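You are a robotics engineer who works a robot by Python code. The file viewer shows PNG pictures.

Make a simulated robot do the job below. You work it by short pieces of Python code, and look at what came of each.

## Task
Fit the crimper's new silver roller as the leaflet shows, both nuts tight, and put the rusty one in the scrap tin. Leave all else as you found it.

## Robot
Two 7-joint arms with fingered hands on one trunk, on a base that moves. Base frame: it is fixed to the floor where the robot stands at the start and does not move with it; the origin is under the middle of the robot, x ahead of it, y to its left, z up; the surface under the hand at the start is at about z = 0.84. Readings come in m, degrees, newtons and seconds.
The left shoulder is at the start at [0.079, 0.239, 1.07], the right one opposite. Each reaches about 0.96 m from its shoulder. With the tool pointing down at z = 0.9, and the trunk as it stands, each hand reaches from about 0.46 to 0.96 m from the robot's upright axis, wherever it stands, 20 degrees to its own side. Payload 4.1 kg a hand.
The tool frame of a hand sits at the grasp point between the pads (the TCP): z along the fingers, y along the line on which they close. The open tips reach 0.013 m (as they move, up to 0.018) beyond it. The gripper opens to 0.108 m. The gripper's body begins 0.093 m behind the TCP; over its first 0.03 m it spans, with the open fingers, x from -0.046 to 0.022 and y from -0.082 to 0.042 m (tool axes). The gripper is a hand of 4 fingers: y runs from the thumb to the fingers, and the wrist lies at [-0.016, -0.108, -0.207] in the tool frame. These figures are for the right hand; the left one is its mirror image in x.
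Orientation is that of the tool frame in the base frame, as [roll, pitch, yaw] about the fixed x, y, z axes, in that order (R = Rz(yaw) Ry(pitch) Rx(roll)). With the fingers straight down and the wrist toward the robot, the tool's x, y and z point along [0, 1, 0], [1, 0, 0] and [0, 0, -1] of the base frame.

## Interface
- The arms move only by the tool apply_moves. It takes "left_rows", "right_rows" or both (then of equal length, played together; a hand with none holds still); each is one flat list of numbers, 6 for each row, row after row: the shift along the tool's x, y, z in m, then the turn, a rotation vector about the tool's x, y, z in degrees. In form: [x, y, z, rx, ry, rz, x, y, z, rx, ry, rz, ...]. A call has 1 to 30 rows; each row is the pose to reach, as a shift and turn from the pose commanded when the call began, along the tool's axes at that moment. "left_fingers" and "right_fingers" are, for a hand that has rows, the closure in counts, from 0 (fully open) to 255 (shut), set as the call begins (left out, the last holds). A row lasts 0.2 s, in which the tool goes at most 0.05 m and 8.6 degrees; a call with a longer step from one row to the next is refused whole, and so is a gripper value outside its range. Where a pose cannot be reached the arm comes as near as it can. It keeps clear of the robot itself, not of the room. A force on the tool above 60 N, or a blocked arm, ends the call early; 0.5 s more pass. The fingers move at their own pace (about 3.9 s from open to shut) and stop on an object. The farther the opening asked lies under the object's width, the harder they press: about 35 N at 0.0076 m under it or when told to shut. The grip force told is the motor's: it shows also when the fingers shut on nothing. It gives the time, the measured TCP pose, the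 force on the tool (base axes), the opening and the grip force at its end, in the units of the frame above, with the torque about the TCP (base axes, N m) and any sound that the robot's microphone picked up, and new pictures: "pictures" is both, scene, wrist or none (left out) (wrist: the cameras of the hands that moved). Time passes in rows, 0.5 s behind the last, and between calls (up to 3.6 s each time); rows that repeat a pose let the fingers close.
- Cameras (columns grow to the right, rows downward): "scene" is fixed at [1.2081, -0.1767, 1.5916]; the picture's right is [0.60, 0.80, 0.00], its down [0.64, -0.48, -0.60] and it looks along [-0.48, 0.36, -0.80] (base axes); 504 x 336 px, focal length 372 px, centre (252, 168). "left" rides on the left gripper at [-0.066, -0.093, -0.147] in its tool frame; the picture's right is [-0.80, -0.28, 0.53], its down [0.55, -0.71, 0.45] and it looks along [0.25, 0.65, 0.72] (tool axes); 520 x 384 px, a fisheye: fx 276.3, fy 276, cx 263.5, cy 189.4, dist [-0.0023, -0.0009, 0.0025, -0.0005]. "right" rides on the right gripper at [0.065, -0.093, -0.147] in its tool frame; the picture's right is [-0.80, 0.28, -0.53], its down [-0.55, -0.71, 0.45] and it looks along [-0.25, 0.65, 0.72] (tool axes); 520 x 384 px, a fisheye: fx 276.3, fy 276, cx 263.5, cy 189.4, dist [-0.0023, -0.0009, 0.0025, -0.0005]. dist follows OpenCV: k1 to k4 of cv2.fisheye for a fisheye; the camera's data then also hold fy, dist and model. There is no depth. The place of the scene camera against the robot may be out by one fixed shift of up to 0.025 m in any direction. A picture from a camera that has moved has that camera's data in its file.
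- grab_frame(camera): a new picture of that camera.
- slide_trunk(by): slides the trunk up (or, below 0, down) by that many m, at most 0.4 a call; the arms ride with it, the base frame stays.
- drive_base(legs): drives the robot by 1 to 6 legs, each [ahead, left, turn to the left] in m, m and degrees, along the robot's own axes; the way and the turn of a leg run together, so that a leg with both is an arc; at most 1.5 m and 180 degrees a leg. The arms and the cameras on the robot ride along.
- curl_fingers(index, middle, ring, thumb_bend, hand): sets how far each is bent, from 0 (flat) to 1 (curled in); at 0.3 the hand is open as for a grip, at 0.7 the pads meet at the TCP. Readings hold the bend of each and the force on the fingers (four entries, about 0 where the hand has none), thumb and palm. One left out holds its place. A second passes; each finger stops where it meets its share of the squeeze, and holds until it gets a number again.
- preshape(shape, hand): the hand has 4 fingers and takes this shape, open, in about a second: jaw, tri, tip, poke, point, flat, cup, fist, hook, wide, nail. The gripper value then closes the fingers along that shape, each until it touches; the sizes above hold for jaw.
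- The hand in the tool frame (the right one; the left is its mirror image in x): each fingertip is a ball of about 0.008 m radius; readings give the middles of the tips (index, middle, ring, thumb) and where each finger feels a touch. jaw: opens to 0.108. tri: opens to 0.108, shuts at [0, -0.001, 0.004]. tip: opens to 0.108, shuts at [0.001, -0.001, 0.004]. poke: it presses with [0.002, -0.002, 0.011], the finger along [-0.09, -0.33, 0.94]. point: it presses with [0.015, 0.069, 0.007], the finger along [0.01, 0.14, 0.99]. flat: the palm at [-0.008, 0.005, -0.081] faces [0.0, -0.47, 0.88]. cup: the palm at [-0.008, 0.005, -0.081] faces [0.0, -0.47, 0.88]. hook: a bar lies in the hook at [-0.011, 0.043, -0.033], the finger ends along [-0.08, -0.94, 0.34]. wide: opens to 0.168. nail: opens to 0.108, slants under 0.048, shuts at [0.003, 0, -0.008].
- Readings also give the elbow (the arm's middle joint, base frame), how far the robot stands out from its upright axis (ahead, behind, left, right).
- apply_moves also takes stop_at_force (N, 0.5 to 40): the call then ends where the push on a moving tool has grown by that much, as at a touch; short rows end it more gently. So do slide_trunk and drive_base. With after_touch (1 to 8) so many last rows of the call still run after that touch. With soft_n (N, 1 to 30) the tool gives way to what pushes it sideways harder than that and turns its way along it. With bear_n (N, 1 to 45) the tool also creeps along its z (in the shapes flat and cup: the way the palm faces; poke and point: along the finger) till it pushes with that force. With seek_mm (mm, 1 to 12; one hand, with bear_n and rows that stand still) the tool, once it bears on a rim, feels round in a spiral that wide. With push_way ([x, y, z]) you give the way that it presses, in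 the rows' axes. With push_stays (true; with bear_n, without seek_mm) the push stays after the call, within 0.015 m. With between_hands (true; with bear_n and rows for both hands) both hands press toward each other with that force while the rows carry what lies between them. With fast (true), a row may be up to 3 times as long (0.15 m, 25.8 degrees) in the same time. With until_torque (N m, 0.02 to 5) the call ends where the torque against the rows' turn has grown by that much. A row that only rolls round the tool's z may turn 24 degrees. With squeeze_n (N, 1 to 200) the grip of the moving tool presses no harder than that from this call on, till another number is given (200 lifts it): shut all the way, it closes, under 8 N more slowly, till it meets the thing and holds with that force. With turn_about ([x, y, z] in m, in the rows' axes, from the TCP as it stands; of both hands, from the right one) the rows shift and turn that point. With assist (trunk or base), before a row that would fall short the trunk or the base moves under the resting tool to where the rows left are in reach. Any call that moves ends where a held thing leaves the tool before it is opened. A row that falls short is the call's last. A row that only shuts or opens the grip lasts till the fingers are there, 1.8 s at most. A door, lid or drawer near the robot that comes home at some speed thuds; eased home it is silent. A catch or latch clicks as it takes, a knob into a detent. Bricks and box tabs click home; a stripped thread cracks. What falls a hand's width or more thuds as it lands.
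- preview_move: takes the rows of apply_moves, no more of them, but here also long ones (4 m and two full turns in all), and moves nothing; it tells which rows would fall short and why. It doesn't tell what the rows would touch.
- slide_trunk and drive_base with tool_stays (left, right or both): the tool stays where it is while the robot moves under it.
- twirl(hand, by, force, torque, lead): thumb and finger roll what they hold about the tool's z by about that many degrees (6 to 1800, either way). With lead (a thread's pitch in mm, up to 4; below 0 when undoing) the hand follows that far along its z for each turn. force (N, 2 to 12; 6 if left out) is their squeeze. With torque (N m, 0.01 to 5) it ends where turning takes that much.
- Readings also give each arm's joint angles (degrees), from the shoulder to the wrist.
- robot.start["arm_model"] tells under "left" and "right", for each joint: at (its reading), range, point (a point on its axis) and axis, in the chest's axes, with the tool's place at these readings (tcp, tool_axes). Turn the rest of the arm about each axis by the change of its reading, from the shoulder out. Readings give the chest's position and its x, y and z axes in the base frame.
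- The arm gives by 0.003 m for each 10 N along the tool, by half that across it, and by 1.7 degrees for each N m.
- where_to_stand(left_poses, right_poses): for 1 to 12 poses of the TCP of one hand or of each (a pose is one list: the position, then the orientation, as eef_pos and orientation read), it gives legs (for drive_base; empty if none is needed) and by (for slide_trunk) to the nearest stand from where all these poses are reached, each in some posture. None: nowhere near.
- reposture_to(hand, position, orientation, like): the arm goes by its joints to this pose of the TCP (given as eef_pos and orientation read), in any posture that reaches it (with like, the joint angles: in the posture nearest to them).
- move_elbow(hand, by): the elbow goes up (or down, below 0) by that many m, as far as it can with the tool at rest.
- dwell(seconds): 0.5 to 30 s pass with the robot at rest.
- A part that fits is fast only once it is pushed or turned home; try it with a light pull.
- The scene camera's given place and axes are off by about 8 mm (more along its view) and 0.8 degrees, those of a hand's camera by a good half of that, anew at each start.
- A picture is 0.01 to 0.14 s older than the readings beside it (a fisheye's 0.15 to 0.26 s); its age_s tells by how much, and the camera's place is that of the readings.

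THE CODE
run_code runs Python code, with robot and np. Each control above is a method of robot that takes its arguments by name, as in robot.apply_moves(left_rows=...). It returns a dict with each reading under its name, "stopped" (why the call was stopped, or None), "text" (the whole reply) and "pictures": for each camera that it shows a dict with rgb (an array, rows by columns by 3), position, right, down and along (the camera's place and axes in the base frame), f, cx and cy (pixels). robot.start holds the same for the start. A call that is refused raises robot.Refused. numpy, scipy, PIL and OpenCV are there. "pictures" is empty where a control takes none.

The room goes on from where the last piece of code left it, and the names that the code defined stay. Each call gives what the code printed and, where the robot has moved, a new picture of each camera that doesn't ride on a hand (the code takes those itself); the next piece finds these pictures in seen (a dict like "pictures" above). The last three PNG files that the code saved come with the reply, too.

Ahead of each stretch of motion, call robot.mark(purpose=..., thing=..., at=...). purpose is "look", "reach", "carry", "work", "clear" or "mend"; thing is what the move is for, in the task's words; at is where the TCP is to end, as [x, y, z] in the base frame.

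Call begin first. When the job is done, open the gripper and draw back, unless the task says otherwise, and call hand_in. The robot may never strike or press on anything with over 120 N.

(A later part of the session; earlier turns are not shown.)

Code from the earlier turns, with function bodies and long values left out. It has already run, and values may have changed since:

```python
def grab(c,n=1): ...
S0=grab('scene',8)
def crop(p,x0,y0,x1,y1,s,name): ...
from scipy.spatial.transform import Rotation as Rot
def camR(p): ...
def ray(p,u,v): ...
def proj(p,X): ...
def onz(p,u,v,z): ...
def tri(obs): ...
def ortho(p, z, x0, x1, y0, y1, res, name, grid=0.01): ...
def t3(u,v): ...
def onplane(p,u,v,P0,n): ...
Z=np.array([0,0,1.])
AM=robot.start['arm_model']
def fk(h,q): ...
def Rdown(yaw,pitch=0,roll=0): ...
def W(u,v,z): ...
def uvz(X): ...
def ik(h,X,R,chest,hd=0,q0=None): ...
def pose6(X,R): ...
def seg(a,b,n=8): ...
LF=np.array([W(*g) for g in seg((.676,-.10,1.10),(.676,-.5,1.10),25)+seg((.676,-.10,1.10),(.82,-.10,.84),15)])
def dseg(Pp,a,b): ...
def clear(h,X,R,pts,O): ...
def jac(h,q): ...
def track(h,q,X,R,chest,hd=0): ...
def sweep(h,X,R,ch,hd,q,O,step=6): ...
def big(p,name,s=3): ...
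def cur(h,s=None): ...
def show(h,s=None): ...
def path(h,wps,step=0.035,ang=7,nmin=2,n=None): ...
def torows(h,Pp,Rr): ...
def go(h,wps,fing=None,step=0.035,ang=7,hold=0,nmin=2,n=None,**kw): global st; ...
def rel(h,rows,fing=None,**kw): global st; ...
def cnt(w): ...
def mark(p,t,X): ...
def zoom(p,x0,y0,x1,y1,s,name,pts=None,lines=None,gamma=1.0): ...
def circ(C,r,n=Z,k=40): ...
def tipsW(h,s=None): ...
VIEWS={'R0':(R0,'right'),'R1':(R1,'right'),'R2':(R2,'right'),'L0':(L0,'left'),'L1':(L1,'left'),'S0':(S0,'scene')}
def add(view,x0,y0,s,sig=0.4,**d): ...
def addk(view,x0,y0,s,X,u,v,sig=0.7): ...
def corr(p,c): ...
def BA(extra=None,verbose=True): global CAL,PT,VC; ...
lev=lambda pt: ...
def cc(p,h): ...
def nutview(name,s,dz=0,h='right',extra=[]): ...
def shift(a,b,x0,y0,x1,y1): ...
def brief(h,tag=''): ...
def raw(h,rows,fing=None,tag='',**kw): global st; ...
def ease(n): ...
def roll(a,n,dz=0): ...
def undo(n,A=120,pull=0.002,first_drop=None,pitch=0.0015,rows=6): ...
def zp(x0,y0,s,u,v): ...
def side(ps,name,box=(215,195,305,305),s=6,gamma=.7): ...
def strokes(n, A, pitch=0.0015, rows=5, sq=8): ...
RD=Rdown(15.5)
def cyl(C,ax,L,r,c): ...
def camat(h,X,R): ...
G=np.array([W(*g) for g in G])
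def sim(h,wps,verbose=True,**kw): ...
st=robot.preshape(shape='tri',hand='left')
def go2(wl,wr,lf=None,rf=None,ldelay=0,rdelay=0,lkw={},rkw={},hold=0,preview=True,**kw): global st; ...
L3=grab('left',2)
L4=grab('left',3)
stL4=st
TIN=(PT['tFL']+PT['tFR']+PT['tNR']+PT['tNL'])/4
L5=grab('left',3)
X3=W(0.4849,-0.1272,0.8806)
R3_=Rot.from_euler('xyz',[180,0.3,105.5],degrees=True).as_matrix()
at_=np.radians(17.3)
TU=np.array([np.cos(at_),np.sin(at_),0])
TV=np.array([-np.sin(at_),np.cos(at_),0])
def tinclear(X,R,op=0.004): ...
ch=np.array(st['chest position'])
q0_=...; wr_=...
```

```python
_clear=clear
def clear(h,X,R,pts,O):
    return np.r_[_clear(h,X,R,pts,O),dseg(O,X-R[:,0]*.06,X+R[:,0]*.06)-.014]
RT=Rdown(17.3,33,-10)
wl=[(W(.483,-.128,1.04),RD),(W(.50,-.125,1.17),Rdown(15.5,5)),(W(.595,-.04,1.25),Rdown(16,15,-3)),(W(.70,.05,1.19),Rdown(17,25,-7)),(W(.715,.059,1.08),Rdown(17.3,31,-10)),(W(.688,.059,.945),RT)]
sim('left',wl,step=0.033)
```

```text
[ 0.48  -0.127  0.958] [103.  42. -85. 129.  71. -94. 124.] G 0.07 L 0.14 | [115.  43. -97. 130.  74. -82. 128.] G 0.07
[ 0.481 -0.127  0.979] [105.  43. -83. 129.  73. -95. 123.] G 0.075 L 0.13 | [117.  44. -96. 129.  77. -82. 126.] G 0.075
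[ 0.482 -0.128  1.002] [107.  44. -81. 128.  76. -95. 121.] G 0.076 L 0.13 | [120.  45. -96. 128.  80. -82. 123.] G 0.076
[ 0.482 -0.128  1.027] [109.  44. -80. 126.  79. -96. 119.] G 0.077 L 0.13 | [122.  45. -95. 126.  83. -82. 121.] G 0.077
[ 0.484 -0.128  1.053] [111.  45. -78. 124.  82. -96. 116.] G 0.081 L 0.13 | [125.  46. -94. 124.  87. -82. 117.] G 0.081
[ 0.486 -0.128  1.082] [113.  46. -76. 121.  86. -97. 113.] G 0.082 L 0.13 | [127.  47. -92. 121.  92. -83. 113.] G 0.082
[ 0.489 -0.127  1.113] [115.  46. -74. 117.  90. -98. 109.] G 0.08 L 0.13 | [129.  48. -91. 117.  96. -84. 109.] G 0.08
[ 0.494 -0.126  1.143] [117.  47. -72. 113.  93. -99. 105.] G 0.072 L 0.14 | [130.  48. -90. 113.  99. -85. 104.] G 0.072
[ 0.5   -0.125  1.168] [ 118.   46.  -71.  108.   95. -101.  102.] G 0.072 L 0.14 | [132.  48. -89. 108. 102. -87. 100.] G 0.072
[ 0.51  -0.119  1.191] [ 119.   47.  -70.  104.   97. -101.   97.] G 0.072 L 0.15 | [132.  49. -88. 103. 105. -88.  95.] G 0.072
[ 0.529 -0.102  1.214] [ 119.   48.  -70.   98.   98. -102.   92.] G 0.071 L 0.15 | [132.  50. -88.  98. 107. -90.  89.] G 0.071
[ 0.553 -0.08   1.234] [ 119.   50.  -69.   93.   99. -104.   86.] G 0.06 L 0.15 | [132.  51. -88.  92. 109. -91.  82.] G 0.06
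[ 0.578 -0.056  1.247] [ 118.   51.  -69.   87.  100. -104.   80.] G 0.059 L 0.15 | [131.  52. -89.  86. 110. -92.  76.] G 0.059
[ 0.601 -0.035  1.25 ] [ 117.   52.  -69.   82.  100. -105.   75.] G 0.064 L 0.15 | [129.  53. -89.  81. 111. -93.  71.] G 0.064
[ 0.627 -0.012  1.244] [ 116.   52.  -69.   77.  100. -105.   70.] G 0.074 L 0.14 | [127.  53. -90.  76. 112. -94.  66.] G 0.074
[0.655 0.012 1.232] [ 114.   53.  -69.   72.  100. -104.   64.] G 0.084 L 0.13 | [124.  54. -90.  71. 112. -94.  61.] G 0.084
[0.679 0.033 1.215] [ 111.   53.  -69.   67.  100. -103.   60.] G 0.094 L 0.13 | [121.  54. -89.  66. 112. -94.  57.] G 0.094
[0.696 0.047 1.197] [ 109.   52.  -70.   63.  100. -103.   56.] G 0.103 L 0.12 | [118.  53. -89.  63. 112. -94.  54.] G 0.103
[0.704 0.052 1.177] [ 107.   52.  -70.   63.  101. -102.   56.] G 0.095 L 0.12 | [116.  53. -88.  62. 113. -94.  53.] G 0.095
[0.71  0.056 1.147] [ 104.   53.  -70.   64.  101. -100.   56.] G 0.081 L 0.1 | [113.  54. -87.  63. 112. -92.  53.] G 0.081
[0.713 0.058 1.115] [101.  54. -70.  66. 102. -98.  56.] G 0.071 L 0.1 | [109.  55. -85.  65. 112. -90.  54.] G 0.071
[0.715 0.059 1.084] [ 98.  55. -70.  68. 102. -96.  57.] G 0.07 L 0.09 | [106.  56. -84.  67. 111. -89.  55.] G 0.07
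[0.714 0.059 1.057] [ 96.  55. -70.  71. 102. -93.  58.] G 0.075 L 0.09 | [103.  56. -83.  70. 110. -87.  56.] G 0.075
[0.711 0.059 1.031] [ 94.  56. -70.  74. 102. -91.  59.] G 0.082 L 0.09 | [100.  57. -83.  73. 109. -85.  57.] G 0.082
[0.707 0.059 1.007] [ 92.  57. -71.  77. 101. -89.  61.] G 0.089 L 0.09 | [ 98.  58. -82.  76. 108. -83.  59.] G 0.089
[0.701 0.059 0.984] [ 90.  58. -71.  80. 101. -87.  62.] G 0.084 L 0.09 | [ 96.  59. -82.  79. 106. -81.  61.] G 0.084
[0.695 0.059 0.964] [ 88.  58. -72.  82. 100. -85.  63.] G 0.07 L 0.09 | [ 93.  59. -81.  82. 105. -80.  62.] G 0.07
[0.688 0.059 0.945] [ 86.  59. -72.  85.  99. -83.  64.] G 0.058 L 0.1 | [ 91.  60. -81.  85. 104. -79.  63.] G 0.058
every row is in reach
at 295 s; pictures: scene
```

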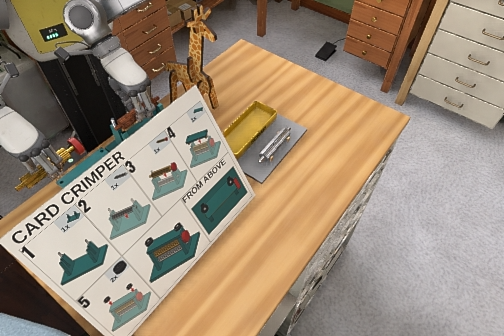

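```python
go('left',wl,step=0.033,hold=1)
L6=grab('left',3); stL6=st; c=cc(L6,'left')
zoom(c,0,0,520,384,3,'a.png',pts=[PT[n] for n in ['tFL','tFR','tNR','tNL','rL','rR','MFL','MFR','MNR','MNL']])
zoom(grab('scene'),140,0,340,200,5,'b.png')
```

```text
t 302.0 left uvz [0.688  0.0592 0.9452] ori [-147.0, 9.5, 110.0] F [ 0.5 -0.5 -1.7] T [0.03, -0.03, 0.04] w 0.0223 gf 15.7 ff [7.1, 6.8, 0.0, 0.0, 12.6, 0.0] stopped None
   tips [[-0.0096, 0.0179, 0.0054], [0.0094, 0.0193, 0.0045], [0.0273, -0.0031, -0.0713], [0.0008, -0.0194, 0.003]] q [87.1, 59.9, -72.6, 86.5, 99.5, -82.8, 65.4] elbow [0.45 0.36 1.15] chest [-0.0446, -0.0002, 1.0671]
   * left_touch : [[-0.0091, 0.0124, 0.0046], [0.0094, 0.0143, 0.0042], None, [0.0011, -0.0136, 0.0034]]
   * right_touch : [[0.0103, 0.0119, 0.003], [-0.0098, 0.012, 0.0013], None, [-0.0013, -0.0151, 0.0022]]
   * left joints allow a turn about the tool's z of : [100.0, -80.0]
at 302 s; pictures: scene, a.png, b.png
```

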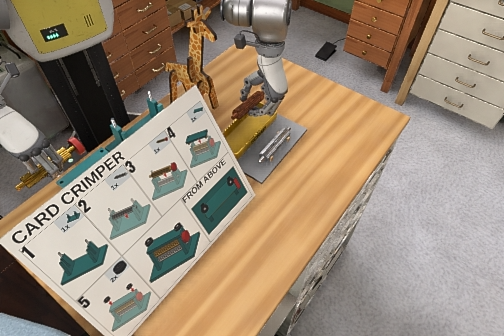

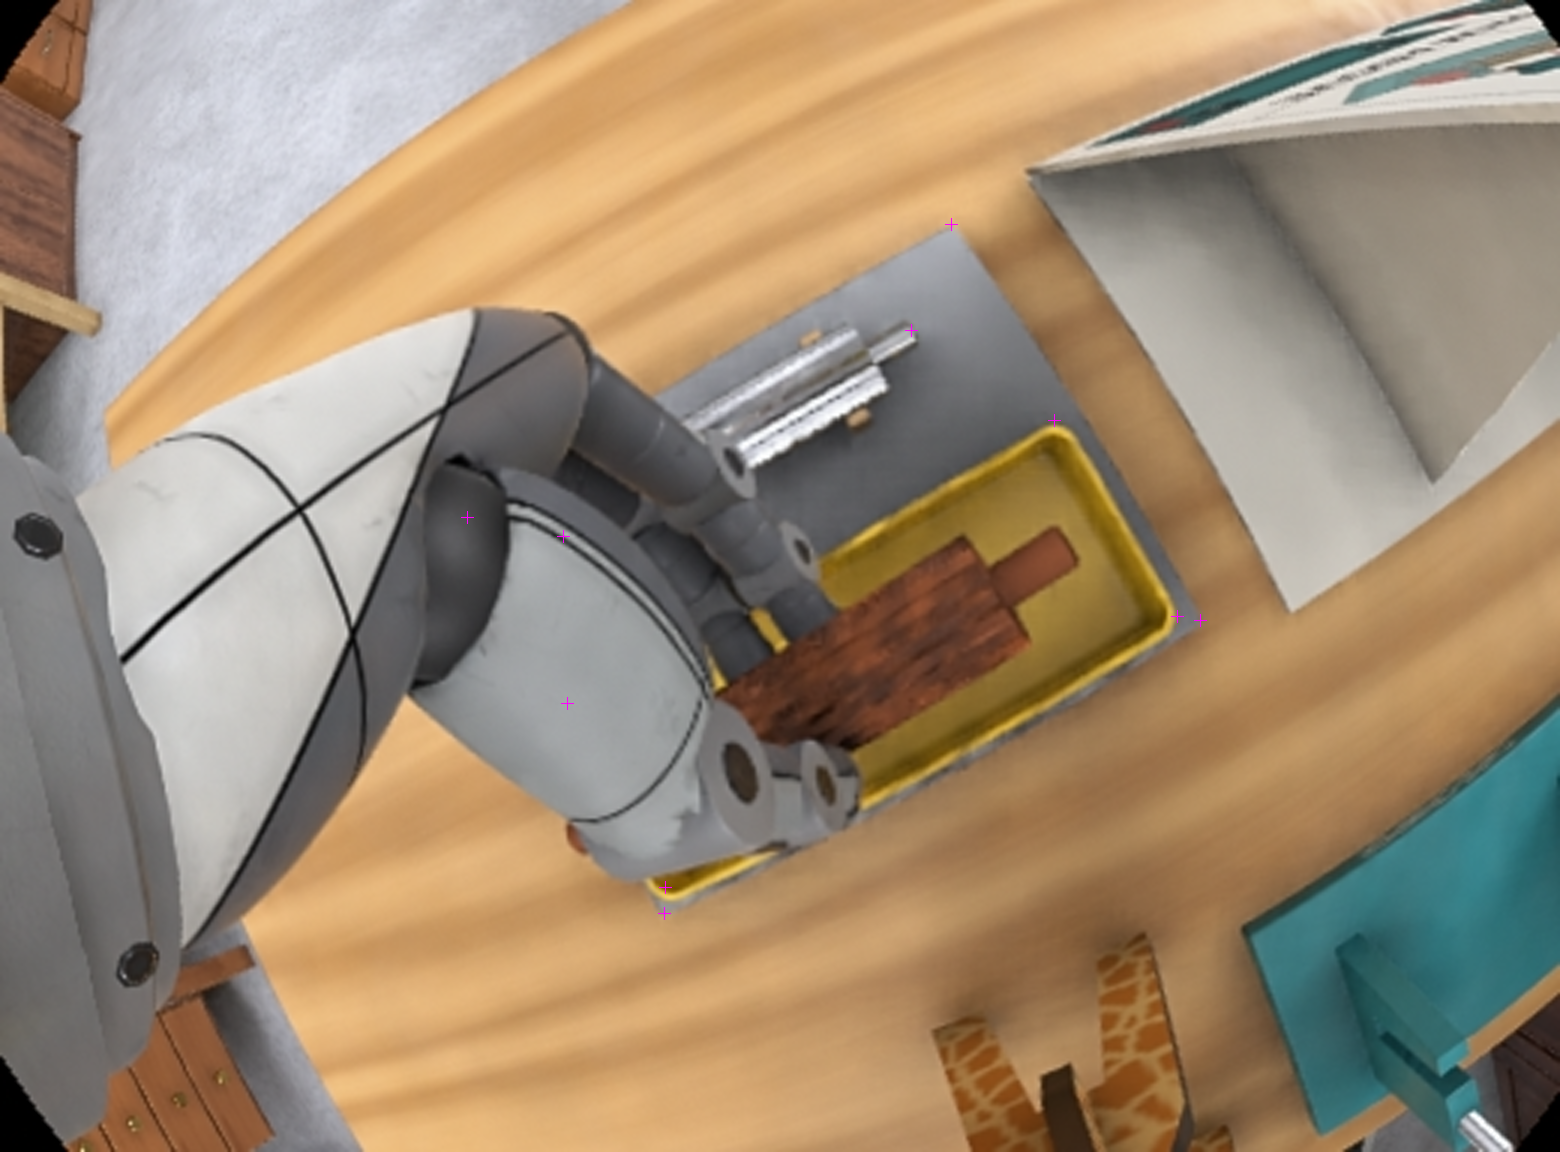

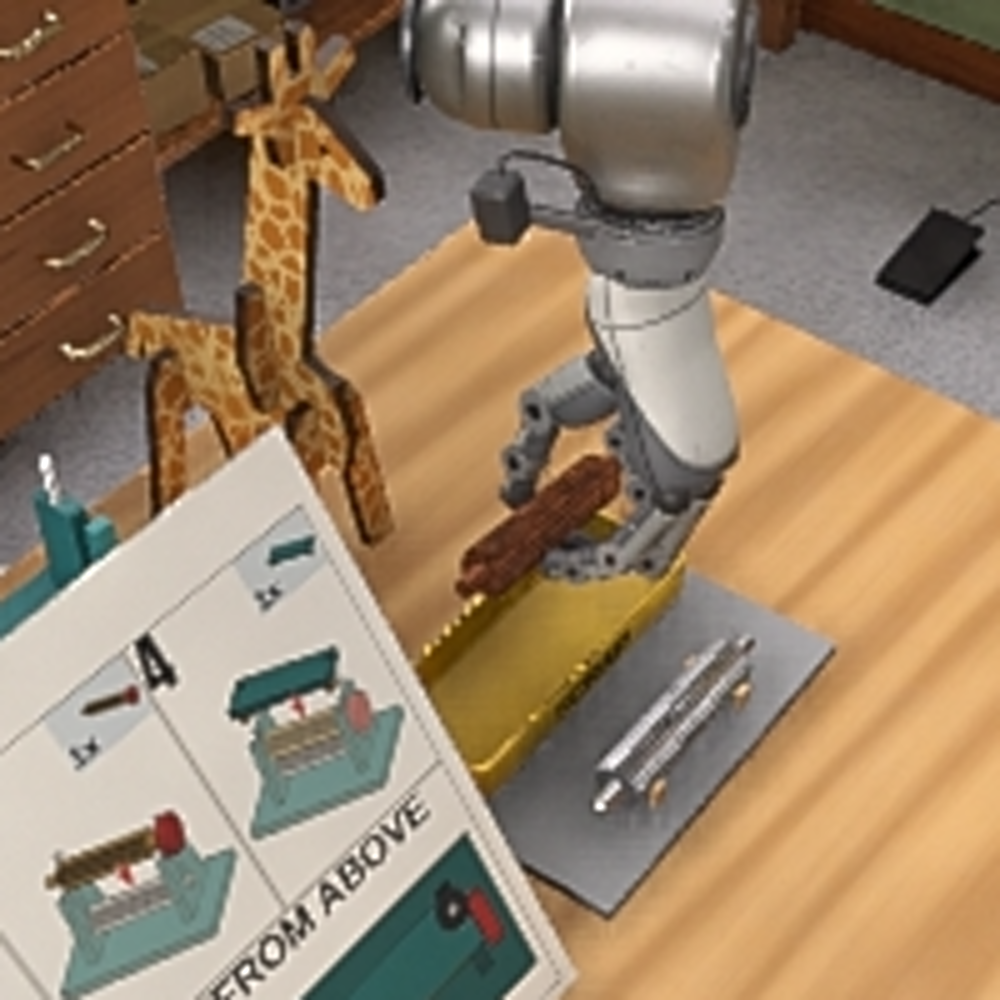

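```python
go('left',[(W(.681,.057,.915),RT),(W(.677,.056,.889),RT)],n=8)
L7=grab('left',2)
zoom(grab('scene'),140,0,340,200,5,'b.png'); zoom(cc(L7,'left'),130,60,460,360,4,'a.png')
```

```text
t 304.1 left uvz [0.6765 0.0554 0.8912] ori [-146.6, 9.2, 110.0] F [-1.6  0.2  4.7] T [0.16, -0.23, 0.01] w 0.0221 gf 16.6 ff [6.4, 15.5, 0.1, 0.0, 14.2, 0.0] stopped None
   tips [[-0.0096, 0.0175, 0.0052], [0.0092, 0.0174, 0.0038], [0.0273, -0.0031, -0.0713], [0.0008, -0.0194, 0.003]] q [83.1, 59.7, -74.9, 90.2, 96.7, -77.7, 67.7] elbow [0.45 0.36 1.13] chest [-0.0455, 0.0004, 1.0676]
   * left_touch : [[-0.0094, 0.0126, 0.0038], [0.0092, 0.0131, 0.0039], None, [0.0012, -0.0151, 0.0032]]
   * right_touch : [[0.0108, 0.0114, 0.003], [-0.008, 0.0116, 0.0016], None, [-0.0004, -0.0147, 0.0022]]
   * left joints allow a turn about the tool's z of : [110.0, -80.0]
at 304 s; pictures: scene, b.png, a.png
```

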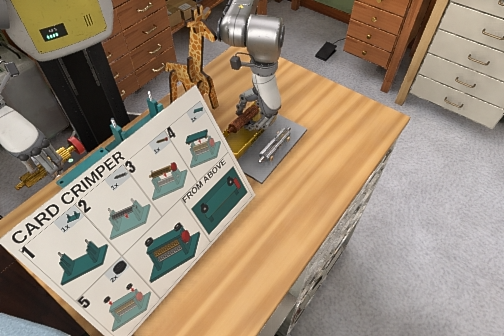

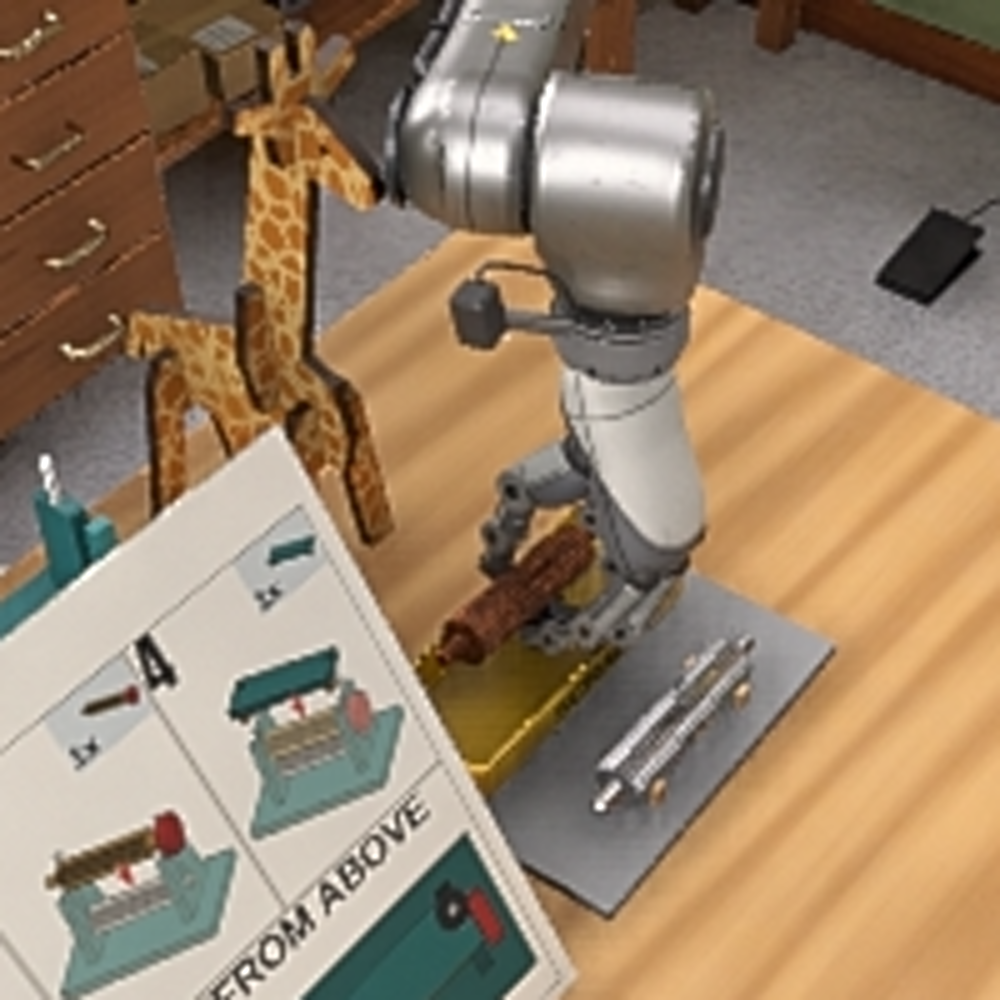

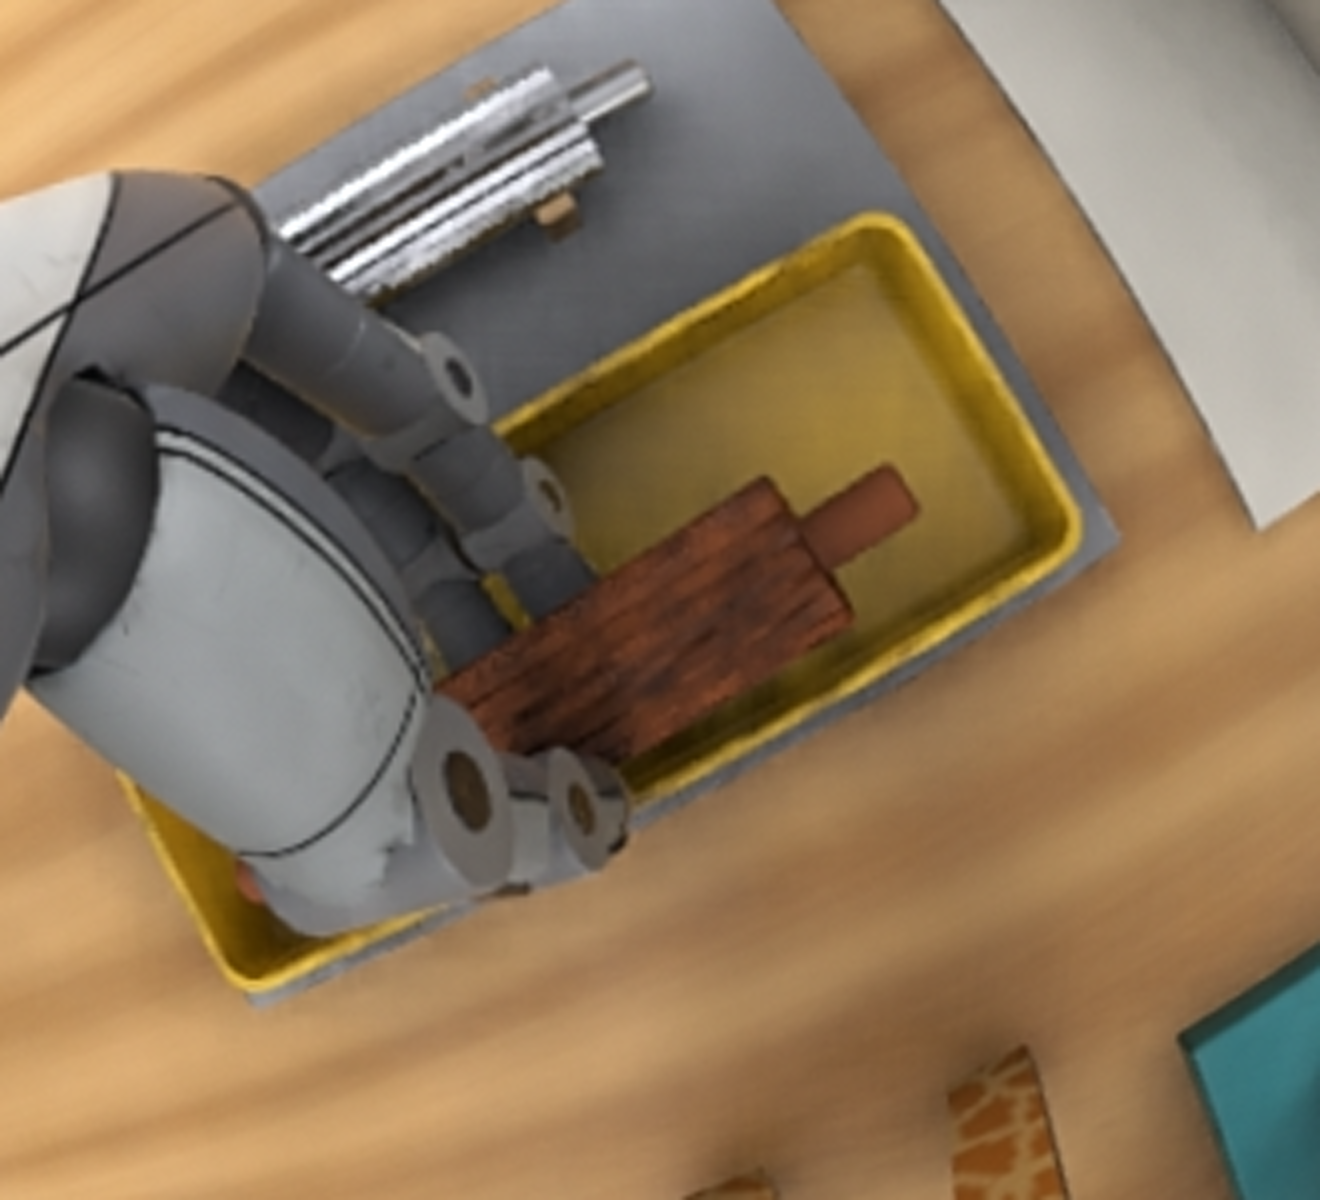

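```python
X,R=cur('left'); d=R.T@W(0.005,0,0.0055)
mark('clear','rusty roller',X+W(.005,0,.005))
raw('left',[list(d)]*4,fing=cnt(0.038),tag='open')
print([l for l in st['text'].split('\n') if not l.startswith(('left_','right_'))])
L8=grab('left',2); stL8=st
zoom(grab('scene'),140,0,340,200,5,'b.png'); zoom(cc(L8,'left'),130,60,460,360,4,'a.png',pts=[PT[n] for n in ['tFL','tFR','tNR','tNL','rL','rR']])
```

```text
open t 305.4 [0.6815 0.0543 0.8974] ori [-146.3, 9.3, 110.1] F [-2.3 -0.1  1.8] Tz 0.03 w 0.0364 ff 0.1 0.0 touch [[0.0098, 0.0483, -0.0088]]  []
['t: 305.4', "left joints allow a turn about the tool's z of: [100.0, -80.0]", 'trunk travel left (down, up): [-0.575, 0.365]', 'robot x, y, heading: [-0.0502, 0.0004, 0.1]', 'stands out: [0.775, 0.289, 0.539, 0.601]', 'chest position: [-0.0459, 0.0003, 1.0675]', 'chest axes: [[1.0, -0.0001, -0.0035], [0.0001, 1.0, 0.0007], [0.0035, -0.0007, 1.0]]']
at 305 s; pictures: scene, b.png, a.png
```

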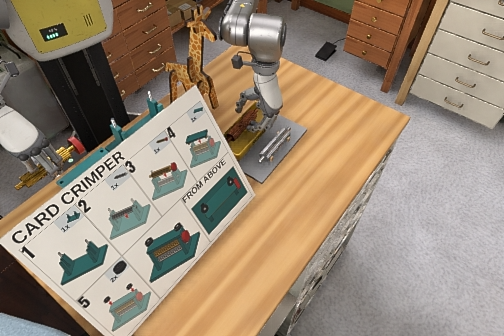

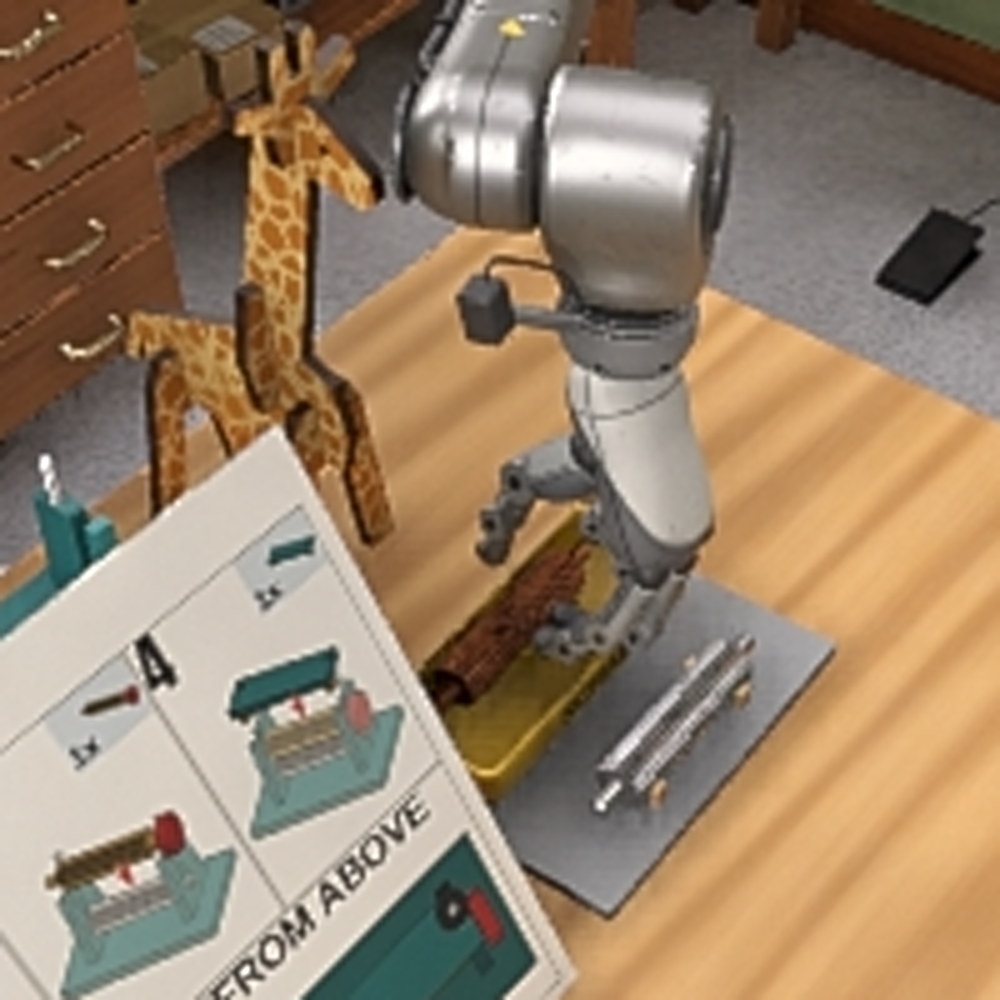

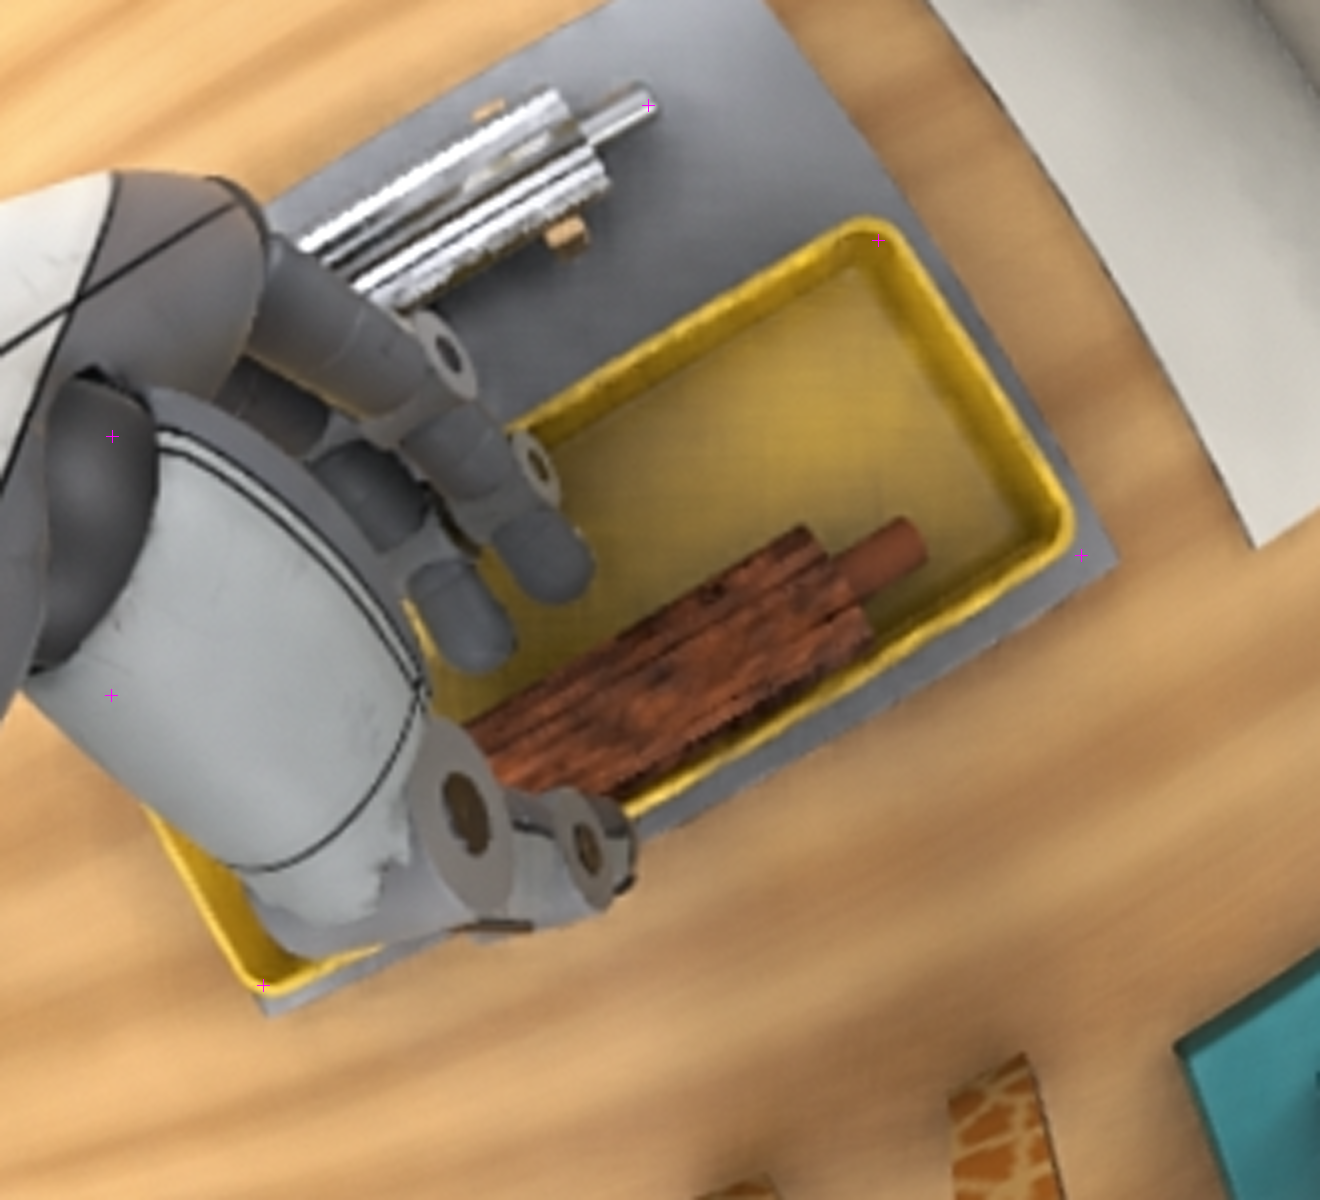

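```python
def fkax(h,q):
    m=AM[h]; R=np.eye(3); ax_=[]
    for i in range(7):
        ax=np.array(m['axis'][i]); ax=ax/np.linalg.norm(ax); ax_.append(R@ax); R=R@Rot.from_rotvec(ax*np.radians(q[i]-m['at'][i])).as_matrix()
    return np.array(ax_)
q=np.array(st['left_joint angles']); ch=np.array(st['chest position']); CA=np.array(st['chest axes']).T
p,Rq,pts=fk('left',q); pts=pts@CA.T+ch; ax=fkax('left',q)@CA.T
print(uvz(CA@p+ch),uvz(cur('left')[0])); print(uvz(pts)); print(uvz(ax))
Sx=grab('scene',2); c=dict(VC['S0']); c['rgb']=Sx['rgb']
w=pts[5]
zoom(c,170,0,320,110,8,'a.png',pts=[w+ax[5]*t for t in np.arange(-.1,.101,.02)]+[pts[6]],lines=[circ(w+ax[5]*.075,.035,ax[5]),circ(w-ax[5]*.05,.04,ax[5]),seg(w,pts[4])])
```

```text
[0.6775 0.0551 0.8994] [0.6815 0.0543 0.8974]
[[0.0627 0.1535 1.0681]
 [0.1013 0.2134 1.0867]
 [0.2032 0.2645 1.1004]
 [0.4553 0.3557 1.1316]
 [0.5329 0.2774 1.1325]
 [0.6965 0.1105 1.1261]
 [0.7007 0.102  1.0719]]
[[-0.2504 -0.9214 -0.2974]
 [ 0.03   -0.3144  0.9488]
 [-0.8874 -0.4453 -0.1195]
 [ 0.0933  0.0804 -0.9924]
 [-0.473   0.8807  0.0268]
 [-0.8809 -0.4733  0.0068]
 [-0.0759  0.1556  0.9849]]
at 305 s; pictures: a.png
```

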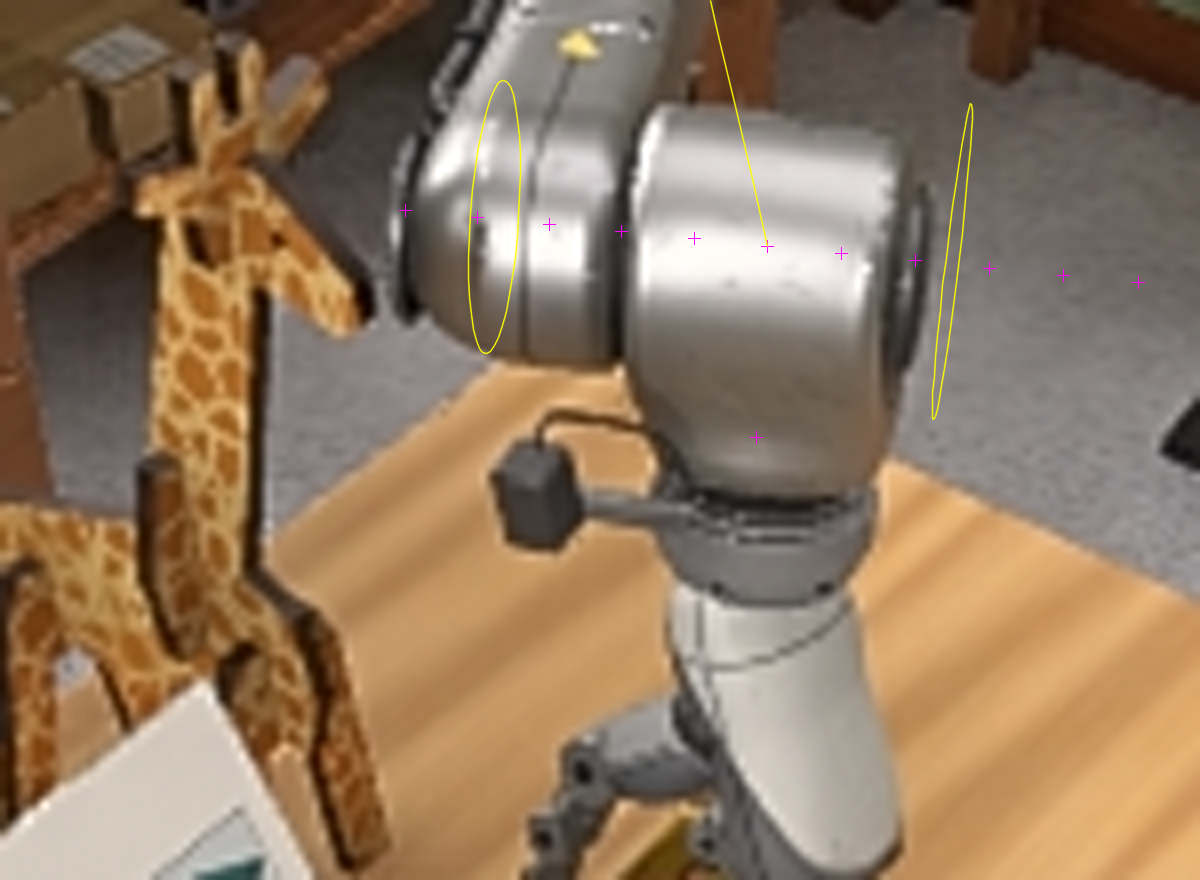

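```python
print('giraffe shift',shift(S0,Sx,185,10,212,50),shift(S0,Sx,200,80,218,110))
X,e=tri([(VC['S0'],*t3(640,123)),(VC['R16'],*t3(1240,68))]); print('nose',uvz(X),e)
VIEWS['L8']=(L8,'left')
add('L8',130,60,4,0.7,rR=(653,98),MNR=(1120,563),MNL=(271,1018),SC=(1255,548),A=(1177,1047))
BA(lev,verbose=False)
for n in ['rL','rR','MFL','MNR']: print(n,uvz(PT[n]))
def wclear(h,q,ch,O):
    p,Rq,pts=fk(h,q); pts=pts+ch; a=fkax(h,q)[5]; w=pts[5]
    if (pts[4]-w)@a<0: a=-a
    return min(dseg(O,w,w+a*.066)-.040, dseg(O,w+a*.066,pts[4])-.040)
print('now',wclear('left',q,ch+W(.004,0,-.002),G))
SV=(PT['rL']+PT['rR'])/2
for pitch in (12,16,20,24):
    R=Rdown(17.3,pitch); out=[]
    for dz in (0.1,.06,.03,0):
        q2,e,pts=ik('left',SV+Z*(dz+.003),R,ch,q0=q); q3,_=track('left',q,SV+Z*(dz+.003),R,ch)
        out.append((round(wclear('left',q2,ch,G),3),round(wclear('left',q3,ch,G),3)))
    print(pitch,out)
print('at crimper',wclear('left',np.array(stL4['left_joint angles']),ch,G))
c=VC['L8']; ax_=PT['rL']-PT['rR']
zoom(c,180,60,320,160,9,'a.png',lines=cyl(SV,ax_,.104,.014,c)+cyl(SV,ax_,.139,.005,c))
```

```text
giraffe shift [-0.004   0.003  -0.0014] [0.1126 0.0491 0.0368]
nose [0.6    0.0451 1.0967] [[0.0, -0.3], [-0.1, 0.7]]
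rms 0.7705465715229749
right [-1.6359 -0.9723 -2.411 ] [ 0.1256 -0.1749  0.4546]
left [0.6379 5.9874 1.1399] [-0.1831 -0.2904 -0.5228]
scene [ 1.7626 -4.4047  8.733 ] [0.2561 0.0959 0.3004]
  big R0 C [-0.0113 -0.6822]
  big R16 D [ 1.6263 -0.5286]
  big R16 g1 [0.4697 2.357 ]
  big L4 D [0.7104 1.5525]
  big R3 [ 0.5194 -0.0501  0.942 ] [-0.8438  1.598 ]
  big R5 [ 0.5057 -0.1046  0.9446] [-1.7659 -0.326 ]
rL [0.7738 0.1221 0.8617]
rR [ 0.7789 -0.0173  0.8625]
MFL [0.8062 0.1626 0.8456]
MNR [ 0.6459 -0.0612  0.8456]
now 0.011386132397729495
12 [(np.float64(0.029), np.float64(0.028)), (np.float64(0.002), np.float64(0.001)), (np.float64(-0.001), np.float64(-0.001)), (np.float64(0.01), np.float64(0.01))]
16 [(np.float64(0.04), np.float64(0.039)), (np.float64(0.015), np.float64(0.015)), (np.float64(0.008), np.float64(0.008)), (np.float64(0.015), np.float64(0.016))]
20 [(np.float64(0.048), np.float64(0.045)), (np.float64(0.027), np.float64(0.027)), (np.float64(0.018), np.float64(0.018)), (np.float64(0.022), np.float64(0.023))]
24 [(np.float64(0.052), np.float64(0.049)), (np.float64(0.038), np.float64(0.036)), (np.float64(0.028), np.float64(0.028)), (np.float64(0.029), np.float64(0.029))]
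at crimper 0.07040261906802492
at 305 s; pictures: a.png
```

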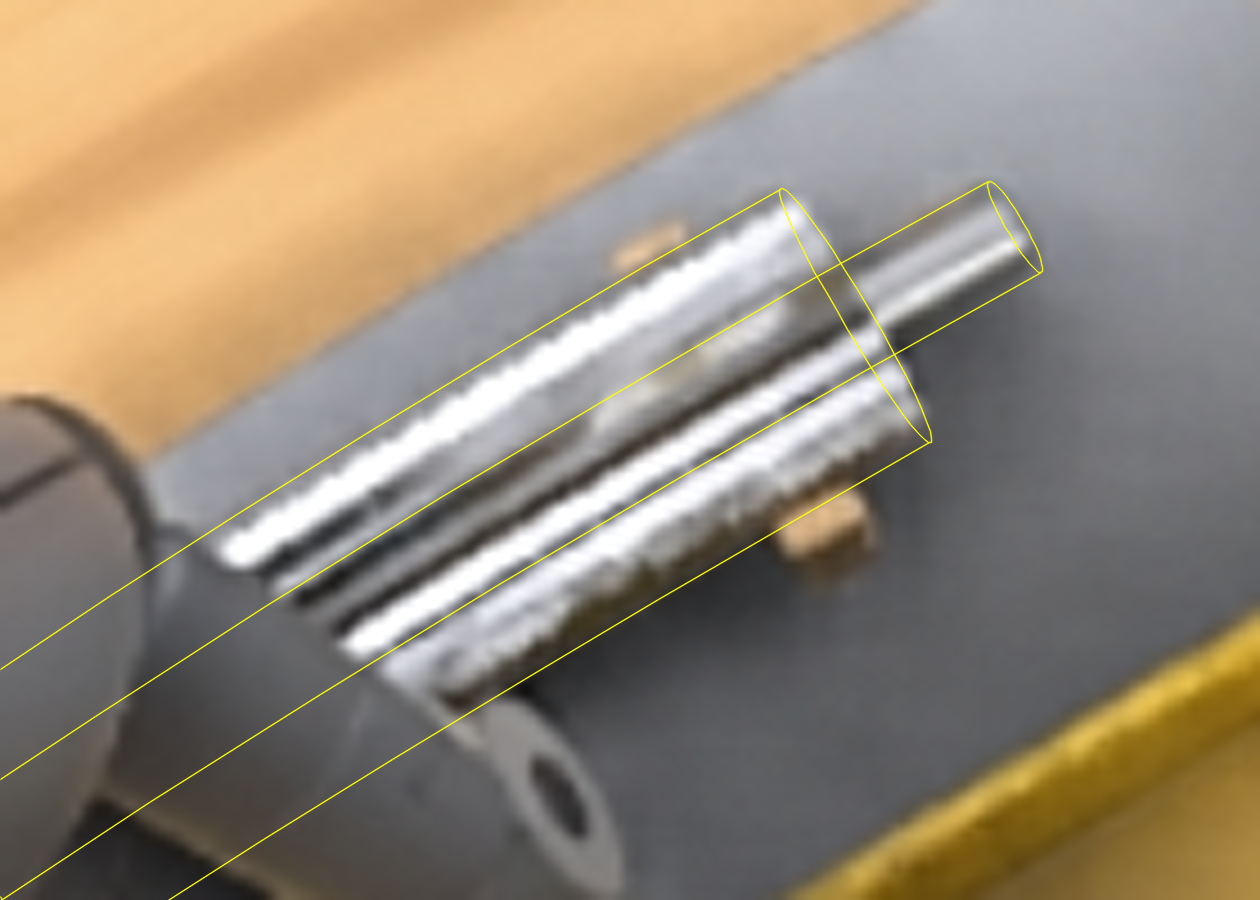

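```python
RS=Rdown(17.3,19); GS=SV-RS@np.array([.001,-.0003,.0025])
mark('reach','silver roller',GS)
def simw(h,wps,**kw):
    Pp,Rr=path(h,wps,**kw); q=np.array(st[h+'_joint angles']); ch=np.array(st['chest position']); o=[]
    for X,R in zip(Pp,Rr):
        q,pts=track(h,q,X,R,ch); o.append([wclear(h,q,ch,G),clear(h,X,R,pts,G).min(),min(wclear(h,q,ch,LF),clear(h,X,R,pts,LF).min())])
    print(np.array(o).T.round(3)); print(robot.preview_move(**{h+'_rows':torows(h,Pp,Rr)})['text'].split('\n')[0]); return np.min(o)
wl=[(W(.698,.054,.922),Rdown(17.3,33,-9)),(W(.755,.053,.932),Rdown(17.3,29,-4)),(GS+W(.006,0,.036),Rdown(17.3,24))]
if simw('left',wl,step=0.022)>0.008: go('left',wl,step=0.022,fing=cnt(0.04),hold=2)
L9=grab('left',3); stL9=st; c=cc(L9,'left')
zoom(c,170,130,400,330,6,'a.png',lines=cyl(SV,ax_,.104,.014,c)+cyl(SV,ax_,.139,.005,c),pts=tipsW('left'))
zoom(grab('scene'),140,0,340,200,5,'b.png')
```

```text
[[0.019 0.031 0.04  0.048 0.047 0.038 0.031]
 [0.059 0.069 0.073 0.069 0.062 0.056 0.052]
 [0.093 0.094 0.087 0.081 0.079 0.078 0.078]]
every row is in reach
t 307.7 left uvz [0.7843 0.0522 0.8985] ori [-156.1, 0.2, 107.9] F [ 0.   0.  -0.8] T [-0.02, 0.03, 0.0] w 0.0399 gf 0.0 ff [0.0, 0.0, 0.0, 0.0, 0.0, 0.1] stopped None
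   tips [[-0.0102, 0.0266, 0.0041], [0.0095, 0.028, 0.0035], [0.0279, -0.0063, -0.0599], [0.0029, -0.0277, 0.0032]] q [88.4, 45.8, -79.7, 64.0, 87.9, -79.8, 54.4] elbow [0.48 0.27 1.13] chest [-0.0451, -0.0005, 1.0685]
   * left_mean force : [0.22, 0.03, 0.11]
   * right_mean force : [-0.26, -0.2, -3.03]
   * right_touch : [[0.0091, 0.0117, 0.003], [-0.0089, 0.0122, 0.0028], None, [-0.0011, -0.0151, 0.0022]]
   * left joints allow a turn about the tool's z of : [60.0, -40.0]
at 308 s; pictures: scene, a.png, b.png
```

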